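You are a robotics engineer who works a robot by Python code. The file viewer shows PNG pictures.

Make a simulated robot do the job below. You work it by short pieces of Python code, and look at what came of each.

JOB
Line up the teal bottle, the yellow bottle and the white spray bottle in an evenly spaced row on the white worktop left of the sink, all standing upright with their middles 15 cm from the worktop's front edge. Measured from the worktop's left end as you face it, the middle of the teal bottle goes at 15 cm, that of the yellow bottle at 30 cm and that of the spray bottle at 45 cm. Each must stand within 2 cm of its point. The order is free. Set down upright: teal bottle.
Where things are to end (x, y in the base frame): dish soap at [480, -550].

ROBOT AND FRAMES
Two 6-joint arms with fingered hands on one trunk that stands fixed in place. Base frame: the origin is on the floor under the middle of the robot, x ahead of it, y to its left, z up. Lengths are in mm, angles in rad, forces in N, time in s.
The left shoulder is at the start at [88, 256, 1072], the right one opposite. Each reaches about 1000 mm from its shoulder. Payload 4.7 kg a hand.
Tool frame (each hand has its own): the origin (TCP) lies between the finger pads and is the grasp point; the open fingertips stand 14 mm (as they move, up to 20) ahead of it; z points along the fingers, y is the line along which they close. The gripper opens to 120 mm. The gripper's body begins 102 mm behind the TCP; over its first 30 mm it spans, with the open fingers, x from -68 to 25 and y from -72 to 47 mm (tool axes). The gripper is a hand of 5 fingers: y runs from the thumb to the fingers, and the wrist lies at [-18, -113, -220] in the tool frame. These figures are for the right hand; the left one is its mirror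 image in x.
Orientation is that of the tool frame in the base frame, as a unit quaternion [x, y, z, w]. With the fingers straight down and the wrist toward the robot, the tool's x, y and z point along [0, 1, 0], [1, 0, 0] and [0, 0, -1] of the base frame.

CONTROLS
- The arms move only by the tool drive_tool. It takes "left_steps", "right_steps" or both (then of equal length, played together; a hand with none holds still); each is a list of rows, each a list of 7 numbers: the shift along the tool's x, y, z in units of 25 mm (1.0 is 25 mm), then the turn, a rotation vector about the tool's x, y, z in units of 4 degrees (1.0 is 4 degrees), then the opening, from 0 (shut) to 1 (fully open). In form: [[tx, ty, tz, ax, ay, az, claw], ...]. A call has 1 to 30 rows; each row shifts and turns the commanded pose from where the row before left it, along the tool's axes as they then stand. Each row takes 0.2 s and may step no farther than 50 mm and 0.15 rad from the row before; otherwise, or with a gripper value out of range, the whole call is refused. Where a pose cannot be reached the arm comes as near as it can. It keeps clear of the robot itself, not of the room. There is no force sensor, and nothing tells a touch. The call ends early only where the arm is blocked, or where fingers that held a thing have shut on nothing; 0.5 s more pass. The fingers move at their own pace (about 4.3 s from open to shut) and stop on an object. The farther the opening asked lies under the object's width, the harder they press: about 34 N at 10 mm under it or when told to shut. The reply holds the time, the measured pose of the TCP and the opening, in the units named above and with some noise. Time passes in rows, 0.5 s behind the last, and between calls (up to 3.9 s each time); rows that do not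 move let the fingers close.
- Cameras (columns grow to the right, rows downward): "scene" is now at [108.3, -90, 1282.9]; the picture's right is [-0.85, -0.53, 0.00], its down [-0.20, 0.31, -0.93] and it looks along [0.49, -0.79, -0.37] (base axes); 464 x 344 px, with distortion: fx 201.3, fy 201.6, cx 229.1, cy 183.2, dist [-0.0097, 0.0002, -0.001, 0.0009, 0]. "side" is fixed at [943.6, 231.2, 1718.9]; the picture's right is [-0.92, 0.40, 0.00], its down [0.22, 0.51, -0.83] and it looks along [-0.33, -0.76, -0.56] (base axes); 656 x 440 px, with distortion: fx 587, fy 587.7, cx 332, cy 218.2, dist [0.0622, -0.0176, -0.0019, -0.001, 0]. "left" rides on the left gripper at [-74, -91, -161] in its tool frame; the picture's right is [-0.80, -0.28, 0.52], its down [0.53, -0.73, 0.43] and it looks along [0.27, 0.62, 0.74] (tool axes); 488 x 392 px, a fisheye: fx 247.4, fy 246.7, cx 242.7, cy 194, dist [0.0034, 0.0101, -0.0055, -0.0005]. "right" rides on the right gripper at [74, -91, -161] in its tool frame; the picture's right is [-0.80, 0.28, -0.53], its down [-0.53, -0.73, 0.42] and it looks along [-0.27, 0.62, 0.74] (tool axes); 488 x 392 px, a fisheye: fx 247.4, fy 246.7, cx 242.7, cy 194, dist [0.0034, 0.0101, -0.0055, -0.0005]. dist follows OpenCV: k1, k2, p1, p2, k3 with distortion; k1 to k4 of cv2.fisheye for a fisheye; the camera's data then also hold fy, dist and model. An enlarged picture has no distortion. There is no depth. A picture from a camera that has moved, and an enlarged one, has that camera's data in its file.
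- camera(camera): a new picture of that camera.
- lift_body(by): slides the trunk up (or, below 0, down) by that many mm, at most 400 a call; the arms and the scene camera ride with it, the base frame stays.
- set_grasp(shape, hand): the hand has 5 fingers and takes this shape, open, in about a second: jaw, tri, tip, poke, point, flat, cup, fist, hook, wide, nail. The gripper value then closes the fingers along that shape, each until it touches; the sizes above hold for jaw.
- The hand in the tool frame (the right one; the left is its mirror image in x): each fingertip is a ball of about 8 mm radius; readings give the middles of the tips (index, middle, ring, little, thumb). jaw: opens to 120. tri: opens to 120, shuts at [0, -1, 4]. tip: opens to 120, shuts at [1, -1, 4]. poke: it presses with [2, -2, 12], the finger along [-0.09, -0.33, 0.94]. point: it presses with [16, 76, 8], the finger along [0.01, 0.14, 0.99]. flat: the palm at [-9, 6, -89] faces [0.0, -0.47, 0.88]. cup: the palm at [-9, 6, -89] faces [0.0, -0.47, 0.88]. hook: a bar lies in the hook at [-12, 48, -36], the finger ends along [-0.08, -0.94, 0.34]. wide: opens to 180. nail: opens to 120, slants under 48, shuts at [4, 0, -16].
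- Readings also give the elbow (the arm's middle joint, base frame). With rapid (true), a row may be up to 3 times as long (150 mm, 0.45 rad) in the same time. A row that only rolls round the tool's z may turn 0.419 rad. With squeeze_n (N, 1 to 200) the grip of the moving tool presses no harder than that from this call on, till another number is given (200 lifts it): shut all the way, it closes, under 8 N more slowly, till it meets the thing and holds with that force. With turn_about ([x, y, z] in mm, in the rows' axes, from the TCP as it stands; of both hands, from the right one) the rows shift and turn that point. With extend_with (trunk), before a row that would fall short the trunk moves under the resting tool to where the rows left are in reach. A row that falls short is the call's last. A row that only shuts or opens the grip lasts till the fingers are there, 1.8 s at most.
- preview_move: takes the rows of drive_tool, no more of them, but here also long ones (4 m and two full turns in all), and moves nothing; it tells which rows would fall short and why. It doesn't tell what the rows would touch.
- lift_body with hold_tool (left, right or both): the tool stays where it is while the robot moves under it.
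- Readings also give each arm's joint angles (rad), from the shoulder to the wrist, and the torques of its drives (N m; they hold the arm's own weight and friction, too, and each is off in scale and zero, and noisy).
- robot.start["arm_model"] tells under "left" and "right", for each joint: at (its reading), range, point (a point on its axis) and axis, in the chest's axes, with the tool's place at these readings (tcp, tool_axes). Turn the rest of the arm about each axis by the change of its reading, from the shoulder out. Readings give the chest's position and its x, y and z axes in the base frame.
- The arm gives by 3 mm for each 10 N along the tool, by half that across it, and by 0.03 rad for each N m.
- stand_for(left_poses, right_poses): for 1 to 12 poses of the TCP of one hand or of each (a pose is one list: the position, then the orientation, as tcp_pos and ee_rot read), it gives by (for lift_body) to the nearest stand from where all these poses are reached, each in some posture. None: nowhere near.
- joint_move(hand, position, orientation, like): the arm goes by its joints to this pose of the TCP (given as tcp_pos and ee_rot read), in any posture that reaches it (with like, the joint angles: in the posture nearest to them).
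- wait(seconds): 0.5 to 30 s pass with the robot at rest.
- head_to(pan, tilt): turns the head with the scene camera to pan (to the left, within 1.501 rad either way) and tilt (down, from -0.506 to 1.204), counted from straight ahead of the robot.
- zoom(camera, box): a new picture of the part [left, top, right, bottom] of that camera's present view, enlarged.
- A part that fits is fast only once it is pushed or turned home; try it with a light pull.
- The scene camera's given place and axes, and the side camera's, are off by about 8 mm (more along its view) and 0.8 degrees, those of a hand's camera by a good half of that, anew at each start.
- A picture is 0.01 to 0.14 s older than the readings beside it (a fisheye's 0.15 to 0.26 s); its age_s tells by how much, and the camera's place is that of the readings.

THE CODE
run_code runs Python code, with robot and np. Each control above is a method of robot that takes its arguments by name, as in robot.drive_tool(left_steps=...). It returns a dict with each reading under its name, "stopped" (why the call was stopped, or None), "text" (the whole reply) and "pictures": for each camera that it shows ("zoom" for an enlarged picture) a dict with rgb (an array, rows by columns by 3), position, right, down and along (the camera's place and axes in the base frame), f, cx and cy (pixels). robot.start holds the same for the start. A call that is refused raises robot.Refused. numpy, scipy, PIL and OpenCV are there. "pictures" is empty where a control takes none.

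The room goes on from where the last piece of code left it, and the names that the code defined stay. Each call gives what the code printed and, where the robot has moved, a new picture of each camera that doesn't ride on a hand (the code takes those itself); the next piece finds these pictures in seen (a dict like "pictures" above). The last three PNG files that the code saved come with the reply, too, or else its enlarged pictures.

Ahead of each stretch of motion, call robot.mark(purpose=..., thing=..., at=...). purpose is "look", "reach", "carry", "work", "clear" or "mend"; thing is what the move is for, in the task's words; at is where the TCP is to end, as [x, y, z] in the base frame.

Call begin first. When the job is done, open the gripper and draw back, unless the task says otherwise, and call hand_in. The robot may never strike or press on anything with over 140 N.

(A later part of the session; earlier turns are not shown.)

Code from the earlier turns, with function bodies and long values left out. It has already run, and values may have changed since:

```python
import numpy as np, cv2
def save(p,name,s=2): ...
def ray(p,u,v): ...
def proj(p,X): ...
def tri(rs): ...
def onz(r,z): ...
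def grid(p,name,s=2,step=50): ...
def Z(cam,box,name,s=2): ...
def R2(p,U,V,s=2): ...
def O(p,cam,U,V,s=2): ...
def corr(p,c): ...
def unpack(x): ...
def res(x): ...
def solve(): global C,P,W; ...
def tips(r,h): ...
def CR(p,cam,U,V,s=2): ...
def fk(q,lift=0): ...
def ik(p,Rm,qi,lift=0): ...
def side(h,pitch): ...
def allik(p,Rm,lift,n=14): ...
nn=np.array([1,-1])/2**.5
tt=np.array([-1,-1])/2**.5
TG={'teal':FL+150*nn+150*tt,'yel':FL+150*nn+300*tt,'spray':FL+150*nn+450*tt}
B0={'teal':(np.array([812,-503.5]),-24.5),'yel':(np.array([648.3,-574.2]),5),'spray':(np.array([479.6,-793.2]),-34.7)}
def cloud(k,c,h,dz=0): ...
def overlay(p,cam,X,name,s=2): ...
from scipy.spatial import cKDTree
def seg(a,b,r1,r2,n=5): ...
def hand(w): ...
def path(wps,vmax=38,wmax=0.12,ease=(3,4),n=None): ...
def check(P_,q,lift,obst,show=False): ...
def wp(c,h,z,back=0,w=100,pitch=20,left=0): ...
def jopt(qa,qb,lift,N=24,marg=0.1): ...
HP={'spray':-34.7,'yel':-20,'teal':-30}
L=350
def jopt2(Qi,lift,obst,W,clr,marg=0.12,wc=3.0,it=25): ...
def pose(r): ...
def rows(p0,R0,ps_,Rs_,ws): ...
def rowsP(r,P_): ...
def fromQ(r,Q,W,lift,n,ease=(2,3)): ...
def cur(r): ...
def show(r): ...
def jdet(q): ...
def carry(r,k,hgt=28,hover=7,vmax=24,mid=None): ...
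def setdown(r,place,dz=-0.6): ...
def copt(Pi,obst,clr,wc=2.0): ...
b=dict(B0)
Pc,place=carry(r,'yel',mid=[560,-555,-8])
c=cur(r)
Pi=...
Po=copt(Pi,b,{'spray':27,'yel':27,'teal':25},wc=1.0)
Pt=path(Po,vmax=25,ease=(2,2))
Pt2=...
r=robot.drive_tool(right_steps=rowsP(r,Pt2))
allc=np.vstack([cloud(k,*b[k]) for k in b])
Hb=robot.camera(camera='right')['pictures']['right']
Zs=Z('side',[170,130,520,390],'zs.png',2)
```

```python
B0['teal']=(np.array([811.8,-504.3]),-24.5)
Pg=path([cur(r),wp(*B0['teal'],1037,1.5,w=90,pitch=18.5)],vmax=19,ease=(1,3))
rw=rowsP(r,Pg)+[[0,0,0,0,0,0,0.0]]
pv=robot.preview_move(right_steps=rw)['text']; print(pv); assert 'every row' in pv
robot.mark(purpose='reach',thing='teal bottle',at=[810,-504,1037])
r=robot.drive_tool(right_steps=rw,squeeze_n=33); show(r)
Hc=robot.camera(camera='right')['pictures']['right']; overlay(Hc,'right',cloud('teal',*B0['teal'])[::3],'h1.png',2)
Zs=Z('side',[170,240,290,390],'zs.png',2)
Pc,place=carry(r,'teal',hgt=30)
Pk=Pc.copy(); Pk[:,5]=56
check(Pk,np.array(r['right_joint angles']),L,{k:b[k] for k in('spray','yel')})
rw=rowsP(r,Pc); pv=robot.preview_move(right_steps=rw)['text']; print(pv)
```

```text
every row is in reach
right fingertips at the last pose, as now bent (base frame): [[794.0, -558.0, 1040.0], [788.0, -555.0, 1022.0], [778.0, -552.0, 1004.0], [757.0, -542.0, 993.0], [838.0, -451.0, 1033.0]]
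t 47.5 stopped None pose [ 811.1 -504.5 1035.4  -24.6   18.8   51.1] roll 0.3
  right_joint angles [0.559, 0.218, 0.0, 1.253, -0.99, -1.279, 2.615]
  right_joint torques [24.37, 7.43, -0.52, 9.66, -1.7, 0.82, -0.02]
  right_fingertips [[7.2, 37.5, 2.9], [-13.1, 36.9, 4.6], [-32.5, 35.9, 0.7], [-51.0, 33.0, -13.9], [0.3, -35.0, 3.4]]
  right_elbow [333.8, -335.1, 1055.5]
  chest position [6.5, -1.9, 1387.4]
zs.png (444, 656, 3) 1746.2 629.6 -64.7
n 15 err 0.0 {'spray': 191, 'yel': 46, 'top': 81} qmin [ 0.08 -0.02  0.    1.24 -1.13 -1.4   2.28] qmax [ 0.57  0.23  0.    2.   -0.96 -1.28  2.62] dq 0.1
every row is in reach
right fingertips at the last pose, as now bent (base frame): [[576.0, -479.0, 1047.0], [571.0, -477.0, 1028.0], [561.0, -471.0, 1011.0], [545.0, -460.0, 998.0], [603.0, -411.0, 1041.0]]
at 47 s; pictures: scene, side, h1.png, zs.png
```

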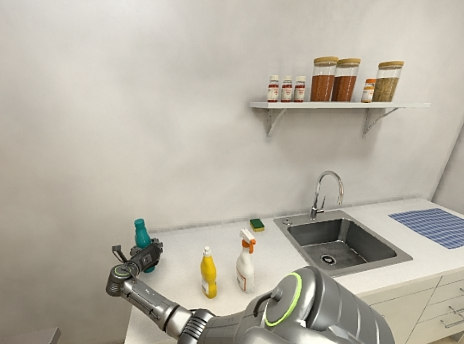

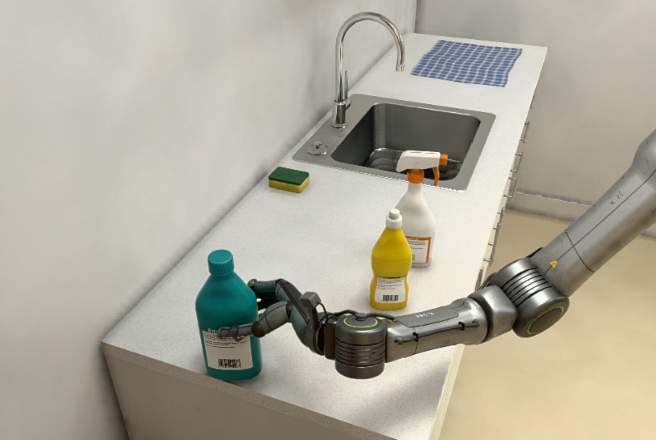

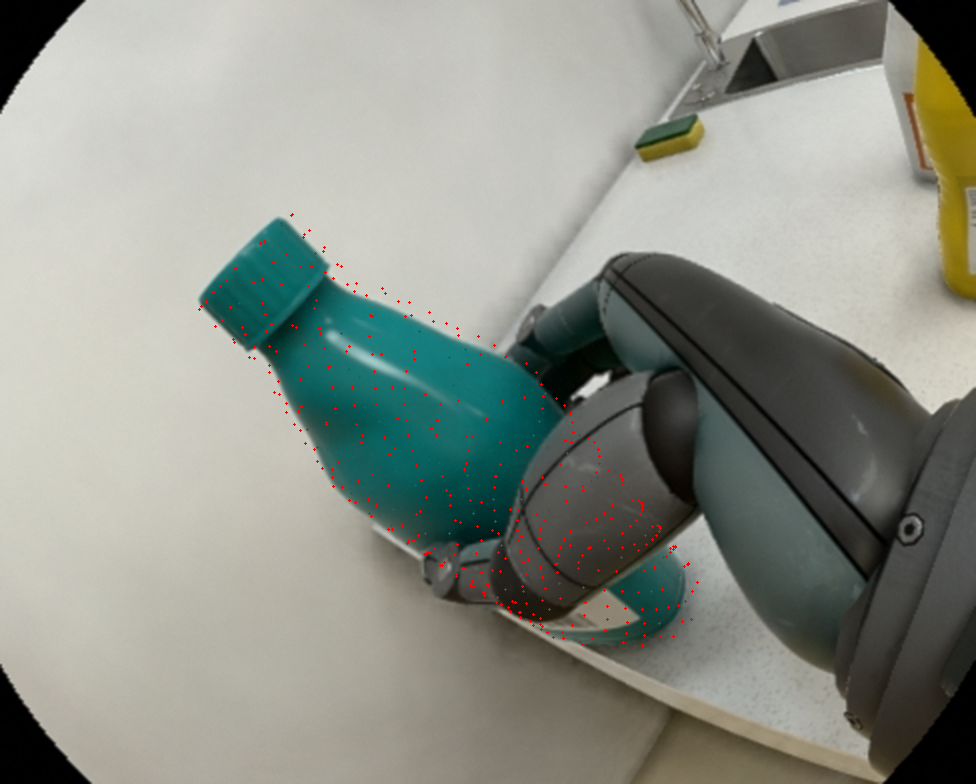

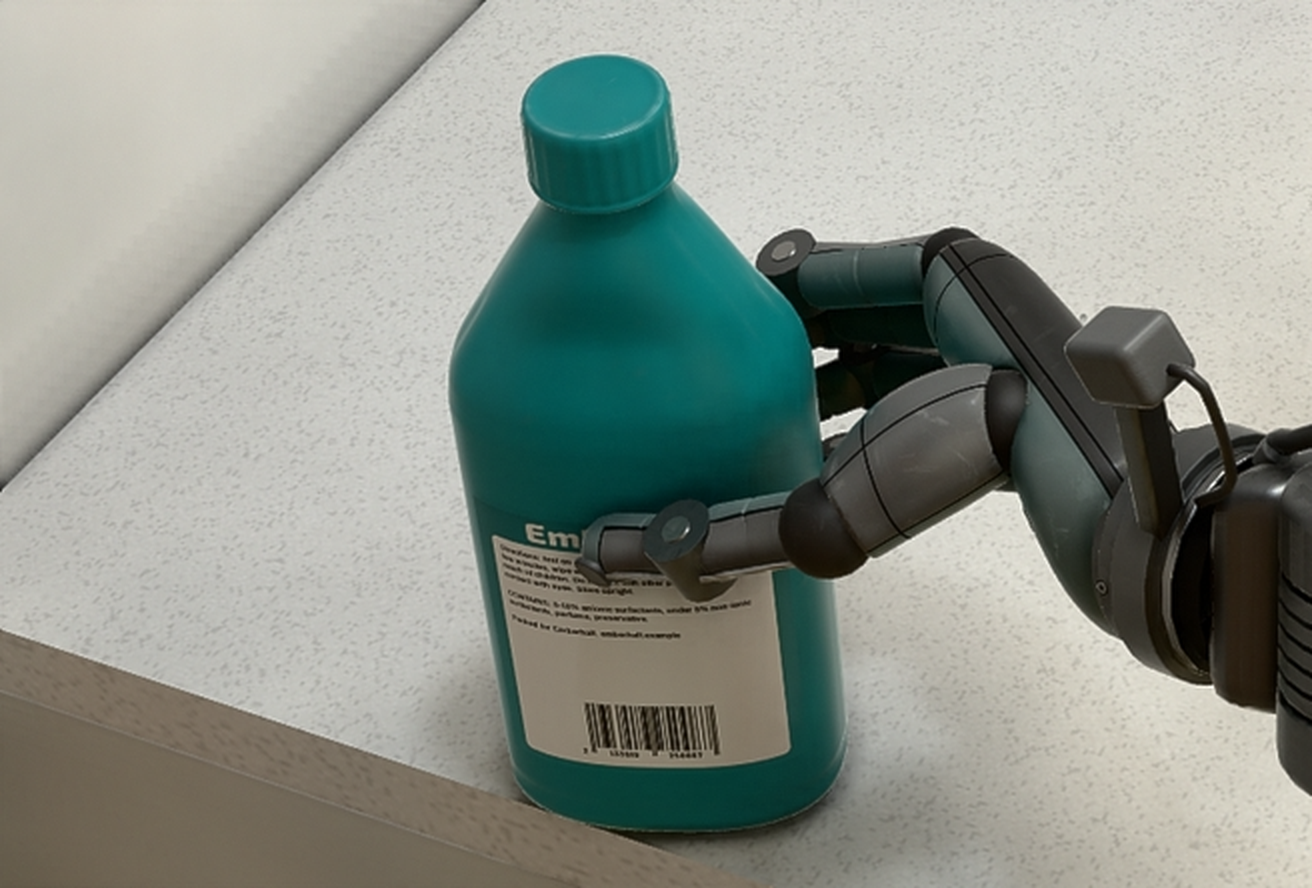

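```python
Pc,place=carry(r,'teal',hgt=30,hover=8)
rw=rowsP(r,Pc)
robot.mark(purpose='carry',thing='teal bottle',at=[float(round(x)) for x in place[:3]])
r=robot.drive_tool(right_steps=rw); show(r); print(np.round(place,1))
cl=cloud('teal',TG['teal'],HP['teal'],cur(r)[2]-place[2])
Hd=robot.camera(camera='right')['pictures']['right']; overlay(Hd,'right',cl[::3],'h1.png',2)
Zs=Z('side',[300,215,450,380],'zs.png',2); overlay(Zs,'side',cl[::3],'zs.png',2)
```

```text
t 51.6 stopped None pose [ 586.2 -443.2 1044.8  -24.5   19.1   49.5] roll -0.0
  right_joint angles [0.079, -0.031, 0.0, 2.026, -1.134, -1.325, 2.29]
  right_joint torques [16.54, 2.38, -0.55, 14.08, -3.61, 2.91, 0.32]
  right_fingertips [[6.9, 36.2, 4.0], [-13.1, 36.9, 4.6], [-32.5, 35.9, 0.7], [-51.2, 31.6, -14.5], [0.3, -35.0, 3.4]]
  right_elbow [136.8, -254.4, 968.2]
  chest position [6.4, -2.2, 1387.4]
[ 585.4 -443.3 1035.4  -24.6   18.8    0. ]
zs.png (444, 656, 3) 1585.3 212.0 8.6
at 52 s; pictures: scene, side, h1.png, zs.png
```

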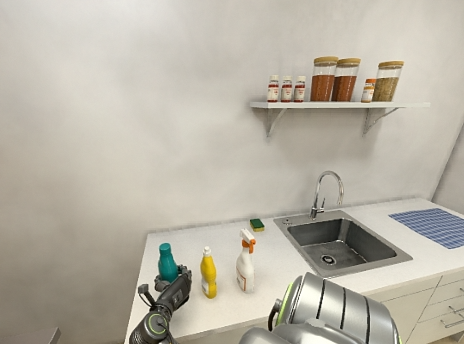

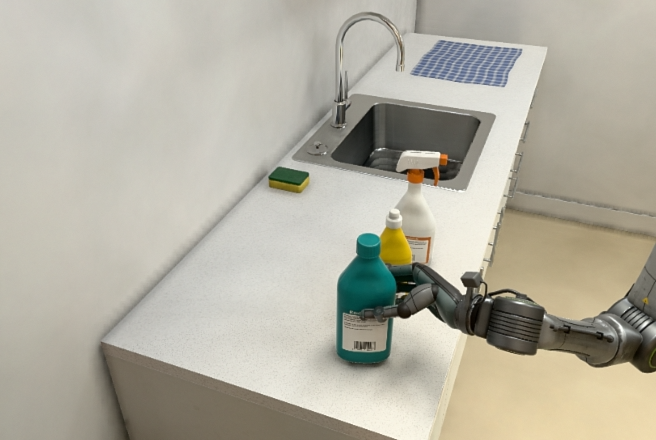

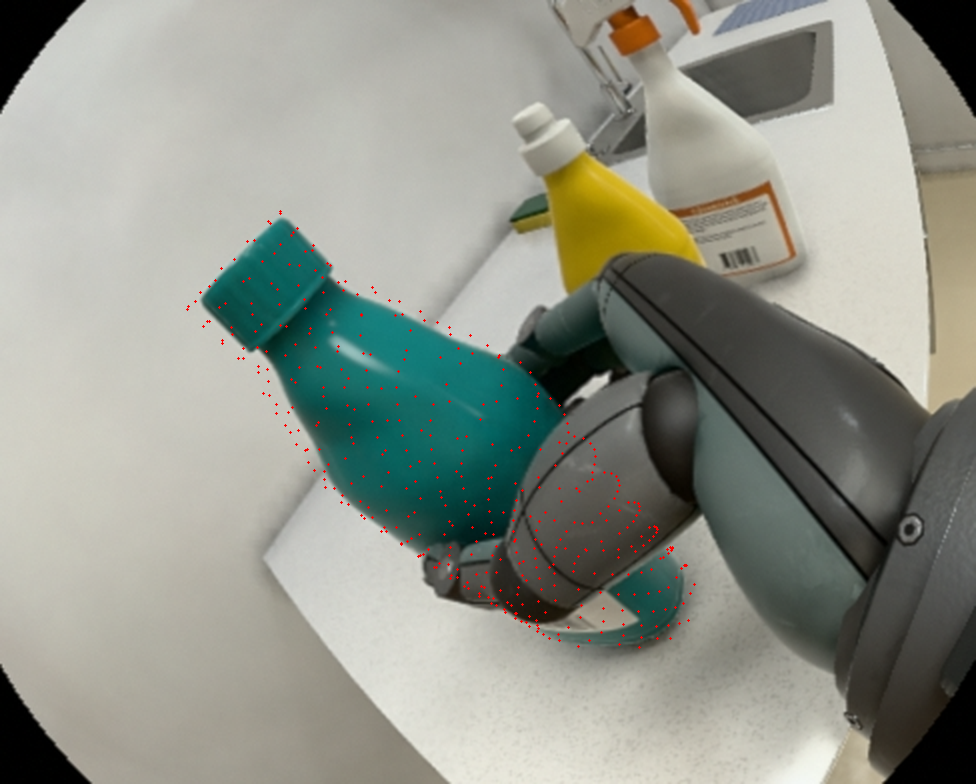

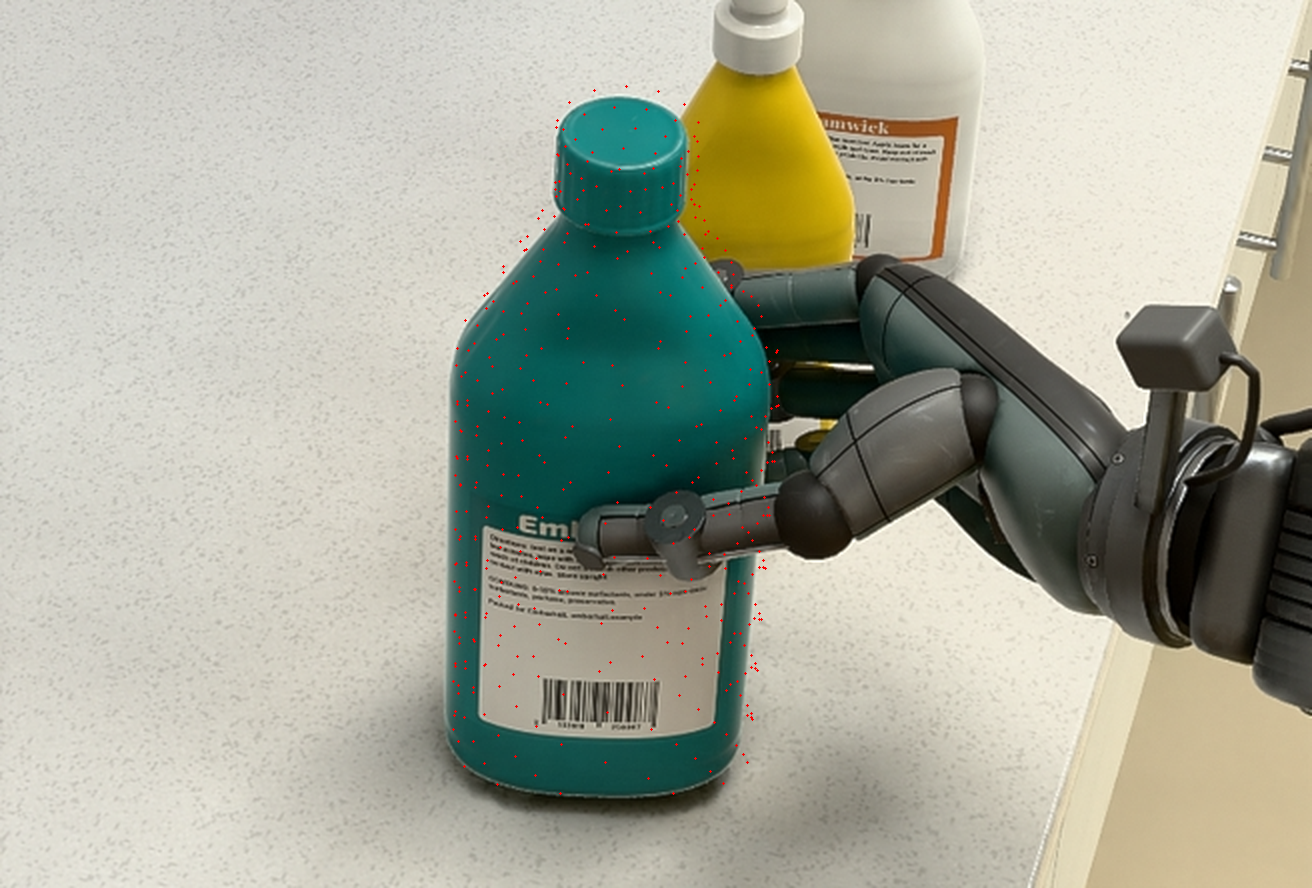

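```python
robot.mark(purpose='carry',thing='teal bottle',at=[float(round(x)) for x in place[:3]])
r=robot.drive_tool(right_steps=setdown(r,place,dz=-1.0)); show(r)
assert r['stopped'] is None and abs(cur(r)[2]-place[2])<2.5
robot.mark(purpose='clear',thing='teal bottle',at=[float(round(x)) for x in place[:3]])
r=robot.drive_tool(right_steps=[[0,0,0,0,0,0,92/120]]); show(r)
b['teal']=(TG['teal'],HP['teal'])
Zs=Z('side',[300,215,450,380],'zs.png',2); overlay(Zs,'side',cloud('teal',*b['teal'])[::3],'zs.png',2)
c=cur(r); c[5]=92
Pt=path([c,wp(*b['teal'],1052,70,w=92,pitch=19),[440,-378,1085,-6,19,100]],vmax=24,ease=(2,3))
q=check(Pt,np.array(r['right_joint angles']),L,b,True)
print(robot.preview_move(right_steps=rowsP(r,Pt))['text'])
```

```text
t 52.8 stopped None pose [ 585.  -442.9 1034.3  -24.4   18.9   49.6] roll 0.2
  right_joint angles [0.066, -0.031, 0.0, 2.007, -1.145, -1.306, 2.316]
  right_joint torques [11.92, 1.22, -0.41, 9.54, -1.75, 0.88, 0.07]
  right_fingertips [[6.9, 36.2, 4.0], [-13.1, 36.9, 4.6], [-33.0, 34.7, 0.9], [-50.8, 31.1, -13.6], [1.3, -36.0, 3.0]]
  right_elbow [130.1, -250.2, 963.2]
  chest position [5.8, -2.5, 1387.9]
t 55.2 stopped None pose [ 584.8 -443.  1033.2  -24.5   18.9   91.5] roll -0.1
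  right_joint angles [0.065, -0.033, 0.0, 2.004, -1.145, -1.306, 2.321]
  right_joint torques [12.29, 1.52, -0.34, 9.01, -1.66, 1.15, -0.1]
  right_fingertips [[6.8, 55.3, 5.5], [-12.5, 55.3, 5.5], [-32.5, 55.6, -0.2], [-49.7, 53.5, -16.3], [-0.5, -56.3, 3.2]]
  right_elbow [128.3, -253.2, 959.7]
  chest position [5.4, -2.3, 1387.7]
zs.png (444, 656, 3) 1585.3 212.0 8.6
[ 578. -440. 1035.  -25.   19.   92.] [ 0.06 -0.04  0.    2.   -1.14 -1.3   2.32] 0.0 [ 128. -250.  964.] {'teal': 13, 'yel': 39, 'spray': 182, 'top': 74}
[ 565. -434. 1039.  -25.   19.   92.] [ 0.03 -0.07  0.    2.04 -1.16 -1.29  2.3 ] 0.0 [ 116. -237.  964.] {'teal': 16, 'yel': 40, 'spray': 180, 'top': 77}
[ 546. -425. 1044.  -25.   19.   92.] [-0.01 -0.12  0.    2.1  -1.19 -1.27  2.26] 0.0 [ 100. -216.  964.] {'teal': 20, 'yel': 44, 'spray': 177, 'top': 83}
[ 526. -416. 1051.  -25.   19.   92.] [-0.05 -0.17  0.    2.16 -1.21 -1.23  2.22] 0.0 [  83. -194.  967.] {'teal': 28, 'yel': 50, 'spray': 176, 'top': 89}
[ 507. -407. 1057.  -24.   19.   92.] [-0.1  -0.22  0.    2.22 -1.22 -1.18  2.18] 0.0 [  64. -171.  971.] {'teal': 40, 'yel': 56, 'spray': 177, 'top': 96}
[ 488. -399. 1065.  -20.   19.   94.] [-0.17 -0.27  0.    2.3  -1.17 -1.1   2.1 ] 0.0 [  39. -153.  977.] {'teal': 54, 'yel': 61, 'spray': 176, 'top': 103}
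[ 469. -390. 1072.  -15.   19.   96.] [-0.25 -0.29  0.    2.39 -1.06 -1.01  2.  ] 0.0 [  10. -143.  983.] {'teal': 68, 'yel': 67, 'spray': 175, 'top': 111}
[ 454. -384. 1079.  -11.   19.   98.] [-0.31 -0.28  0.    2.46 -0.94 -0.96  1.91] 0.0 [ -14. -144.  986.] {'teal': 79, 'yel': 73, 'spray': 175, 'top': 117}
[ 445. -380. 1083.   -8.   19.   99.] [-0.35 -0.27  0.    2.5  -0.84 -0.94  1.85] 0.0 [ -30. -149.  988.] {'teal': 85, 'yel': 78, 'spray': 175, 'top': 121}
[ 440. -378. 1085.   -6.   19.  100.] [-0.37 -0.26  0.    2.51 -0.8  -0.93  1.83] 1.8 [ -38. -153.  989.] {'teal': 89, 'yel': 81, 'spray': 175, 'top': 124}
n 10 err 1.8 {'teal': 13, 'yel': 39, 'spray': 175, 'top': 74} qmin [-0.37 -0.29  0.    2.   -1.22 -1.3   1.83] qmax [ 0.06 -0.04  0.    2.51 -0.8  -0.93  2.32] dq 0.12
right hand would fall short: row 4, 5, 6, 7, 8, 9, 10 (row 4: the arm would meet the robot's body; short by 9.0 mm and 0.0 rad; no clear posture reaches the last pose from here; it does with the tool turned by [0.035, -0.192, 0.175] rad about the base axes; with extend_with the robot looks for a place from which the rows are in reach)
right fingertips at the last pose, as now bent (base frame): [[441.0, -433.0, 1089.0], [435.0, -432.0, 1070.0], [424.0, -431.0, 1052.0], [403.0, -427.0, 1041.0], [449.0, -322.0, 1082.0]]
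at 55 s; pictures: scene, side, zs.png
```

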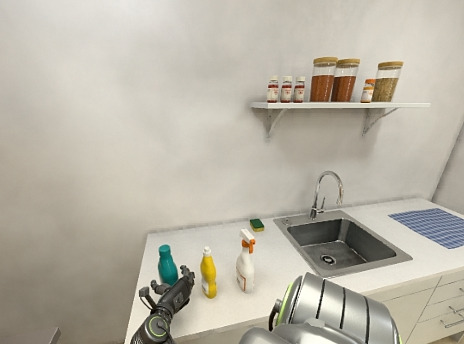

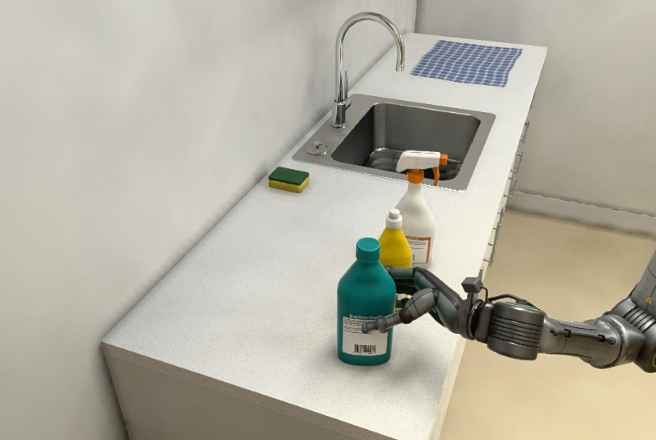

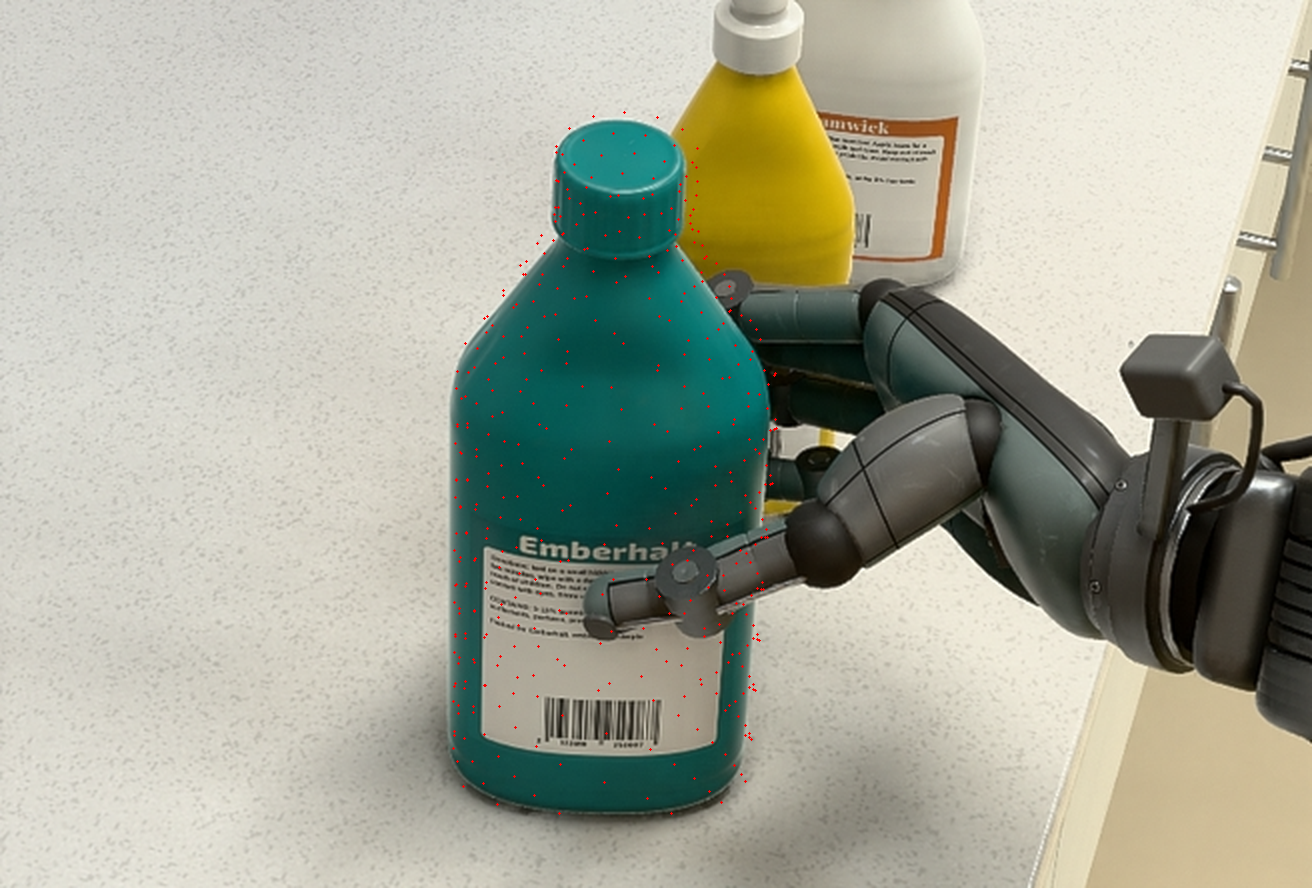

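```python
Pt=path([c,[548,-425,1037,-19,19,96],[508,-405,1041,-10,19,102],[440,-368,1045,7,19,110]],vmax=22,ease=(2,3))
q=check(Pt,np.array(r['right_joint angles']),L,b,True)
print(robot.preview_move(right_steps=rowsP(r,Pt))['text'])
```

```text
[ 578. -440. 1034.  -24.   19.   93.] [ 0.05 -0.03  0.    2.01 -1.13 -1.29  2.32] 0.0 [ 125. -251.  964.] {'teal': 13, 'yel': 38, 'spray': 181, 'top': 72}
[ 565. -433. 1035.  -22.   19.   94.] [ 0.01 -0.05  0.    2.06 -1.12 -1.25  2.28] 0.0 [ 107. -243.  962.] {'teal': 17, 'yel': 37, 'spray': 178, 'top': 74}
[ 546. -424. 1037.  -19.   19.   96.] [-0.06 -0.08  0.    2.13 -1.08 -1.18  2.23] 0.0 [  79. -232.  962.] {'teal': 19, 'yel': 38, 'spray': 173, 'top': 76}
[ 526. -414. 1039.  -14.   19.   99.] [-0.13 -0.1   0.    2.21 -1.02 -1.11  2.16] 0.0 [  48. -223.  963.] {'teal': 24, 'yel': 40, 'spray': 168, 'top': 78}
[ 507. -404. 1041.  -10.   19.  102.] [-0.21 -0.11  0.    2.28 -0.94 -1.03  2.09] 0.0 [  17. -219.  966.] {'teal': 31, 'yel': 45, 'spray': 165, 'top': 80}
[ 488. -394. 1042.   -5.   19.  105.] [-0.28 -0.11  0.    2.34 -0.84 -0.95  2.02] 0.0 [ -14. -217.  971.] {'teal': 41, 'yel': 52, 'spray': 163, 'top': 81}
[ 469. -384. 1044.   -0.   19.  107.] [-0.36 -0.1   0.    2.39 -0.73 -0.88  1.95] 0.0 [ -45. -218.  978.] {'teal': 53, 'yel': 61, 'spray': 163, 'top': 82}
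[ 454. -376. 1044.    3.   19.  109.] [-0.41 -0.09  0.    2.42 -0.65 -0.84  1.9 ] 0.0 [ -68. -222.  984.] {'teal': 63, 'yel': 69, 'spray': 165, 'top': 83}
[ 445. -371. 1045.    6.   19.  110.] [-0.45 -0.07  0.    2.44 -0.59 -0.8   1.87] 0.0 [ -84. -226.  989.] {'teal': 70, 'yel': 75, 'spray': 166, 'top': 83}
[ 440. -368. 1045.    7.   19.  110.] [-0.47 -0.07  0.    2.45 -0.56 -0.79  1.85] 0.0 [ -91. -229.  992.] {'teal': 73, 'yel': 78, 'spray': 167, 'top': 84}
n 10 err 0.0 {'teal': 13, 'yel': 37, 'spray': 163, 'top': 72} qmin [-0.47 -0.11  0.    2.01 -1.13 -1.29  1.85] qmax [ 0.05 -0.03  0.    2.45 -0.56 -0.79  2.32] dq 0.11
every row is in reach
right fingertips at the last pose, as now bent (base frame): [[454.0, -422.0, 1049.0], [447.0, -422.0, 1030.0], [436.0, -424.0, 1012.0], [416.0, -424.0, 1002.0], [436.0, -312.0, 1042.0]]
at 55 s; pictures: scene, side
```

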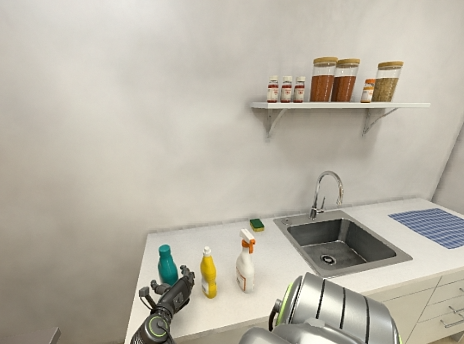

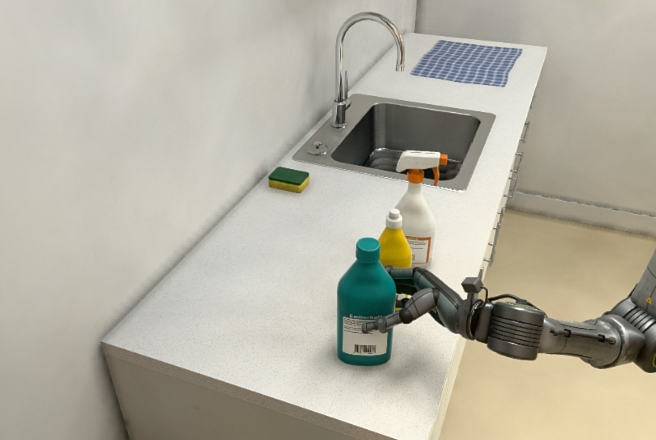

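```python
Pt=path([c,[548,-425,1037,-18,19,97],[508,-405,1040,-7,19,104],[425,-352,1043,18,19,120]],vmax=22,ease=(2,3))
q=check(Pt,np.array(r['right_joint angles']),L,b)
ta=cKDTree(np.vstack([cloud(k,*b[k]) for k in b]))
cl_=[round((ta.query(hand(w[5])[:,:3]@side(*w[3:5]).T+w[:3])[0]-hand(w[5])[:,3]).min()) for w in Pt]; print(cl_); assert min(cl_)>=12
rw=rowsP(r,Pt); pv=robot.preview_move(right_steps=rw)['text']; print(pv); assert 'every row' in pv
robot.mark(purpose='clear',thing='teal bottle',at=[425,-352,1043])
r=robot.drive_tool(right_steps=rw); show(r)
F1=Z('side',[290,140,500,380],'f1.png',2)
F2=Z('scene',[130,215,290,335],'f2.png',3)
```

```text
n 11 err 0.0 {'teal': 13, 'yel': 36, 'spray': 161, 'top': 73} qmin [-0.54 -0.08  0.    2.01 -1.13 -1.29  1.78] qmax [ 0.05  0.07  0.    2.47 -0.32 -0.7   2.32] dq 0.12
[13, 17, 19, 23, 29, 37, 47, 58, 67, 74, 77]
every row is in reach
right fingertips at the last pose, as now bent (base frame): [[449.0, -402.0, 1047.0], [443.0, -404.0, 1028.0], [432.0, -407.0, 1011.0], [412.0, -412.0, 1000.0], [410.0, -298.0, 1040.0]]
t 57.9 stopped None pose [ 424.7 -352.1 1041.7   17.9   19.   116.7] roll 0.2
  right_joint angles [-0.548, 0.056, 0.0, 2.477, -0.321, -0.691, 1.765]
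  right_joint torques [-2.99, 2.43, -0.8, 10.58, -0.65, 1.92, -0.19]
  right_fingertips [[6.8, 67.8, 4.4], [-13.1, 67.7, 4.7], [-32.6, 69.0, 1.4], [-50.9, 67.4, -23.5], [0.4, -68.4, 2.2]]
  right_elbow [-130.7, -276.9, 1005.4]
  chest position [3.6, -2.0, 1387.6]
f1.png (444, 656, 3) 1090.2 211.5 144.6
f2.png (348, 464, 3) 576.3 287.7 -91.0
at 58 s; pictures: scene, side, f1.png, f2.png
```

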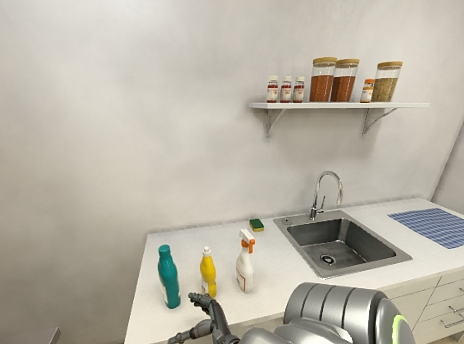

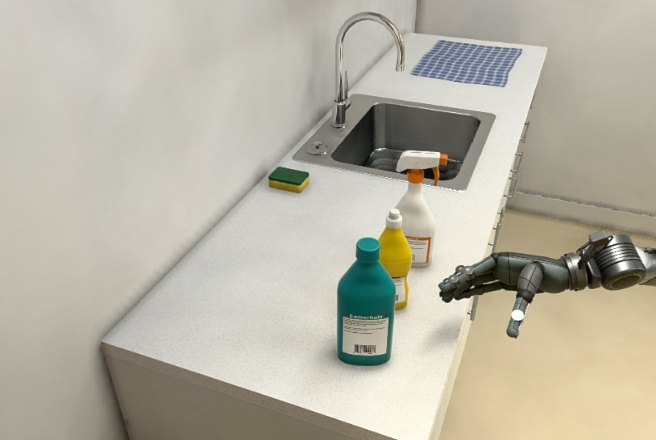

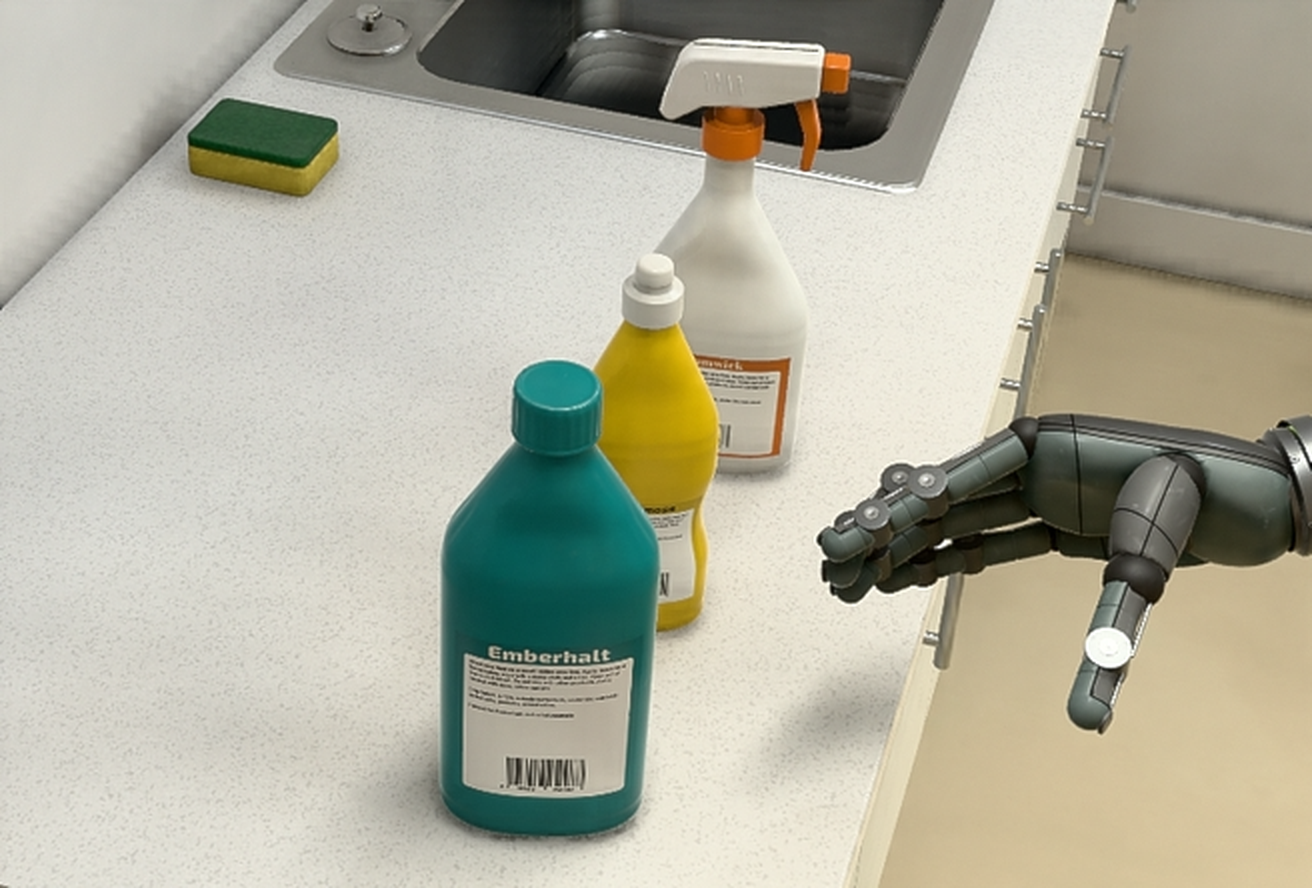

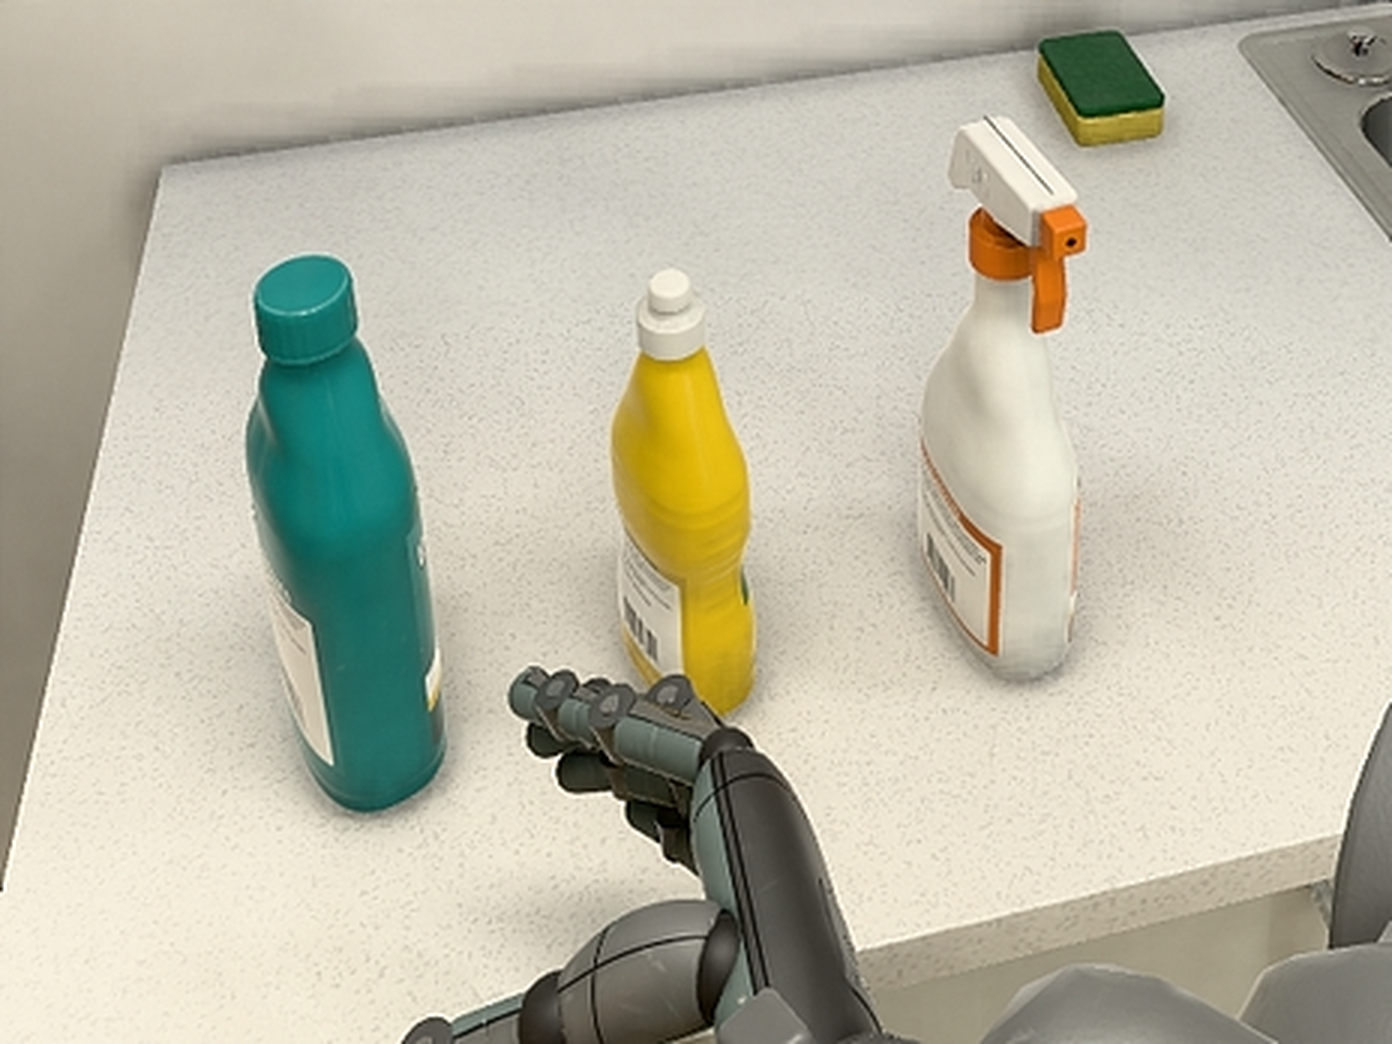

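```python
for k,a,c_ in(('teal',(557,386),(303,284)),('yel',(655,264),(669,280)),('spray',(733,120),(1003,228))):
    X,e=tri([CR(F1,'side',*a),CR(F2,'scene',*c_,3)]); v=X[:2]-W[:2]
    print(k,X,e,'from front',round(v@nn,1),'from left',round(v@tt,1))
for nm,uv in(('front',(1335,834)),('front',(865,949)),('left',(3,885)),('BL',(162,167))):
    v=onz(CR(F2,'scene',*uv,3),W[2])[:2]-W[:2]; print(nm,round(v@nn,1),round(v@tt,1))
```

```text
teal [ 589.2 -443.3 1161.2] [0.5, 0.5] from front 152.5 from left 147.6
yel [ 483.8 -547.1 1134.9] [1.1, 1.1] from front 151.4 from left 295.5
spray [ 377.5 -654.1 1135.5] [0.3, 0.3] from front 151.9 from left 446.3
front 0.8 556.1
front 0.9 346.8
left 110.3 0.2
BL 618.6 -0.8
at 58 s; pictures: none, as the robot has not moved
```

Request:
hand_in()

```text
Handed in.
```

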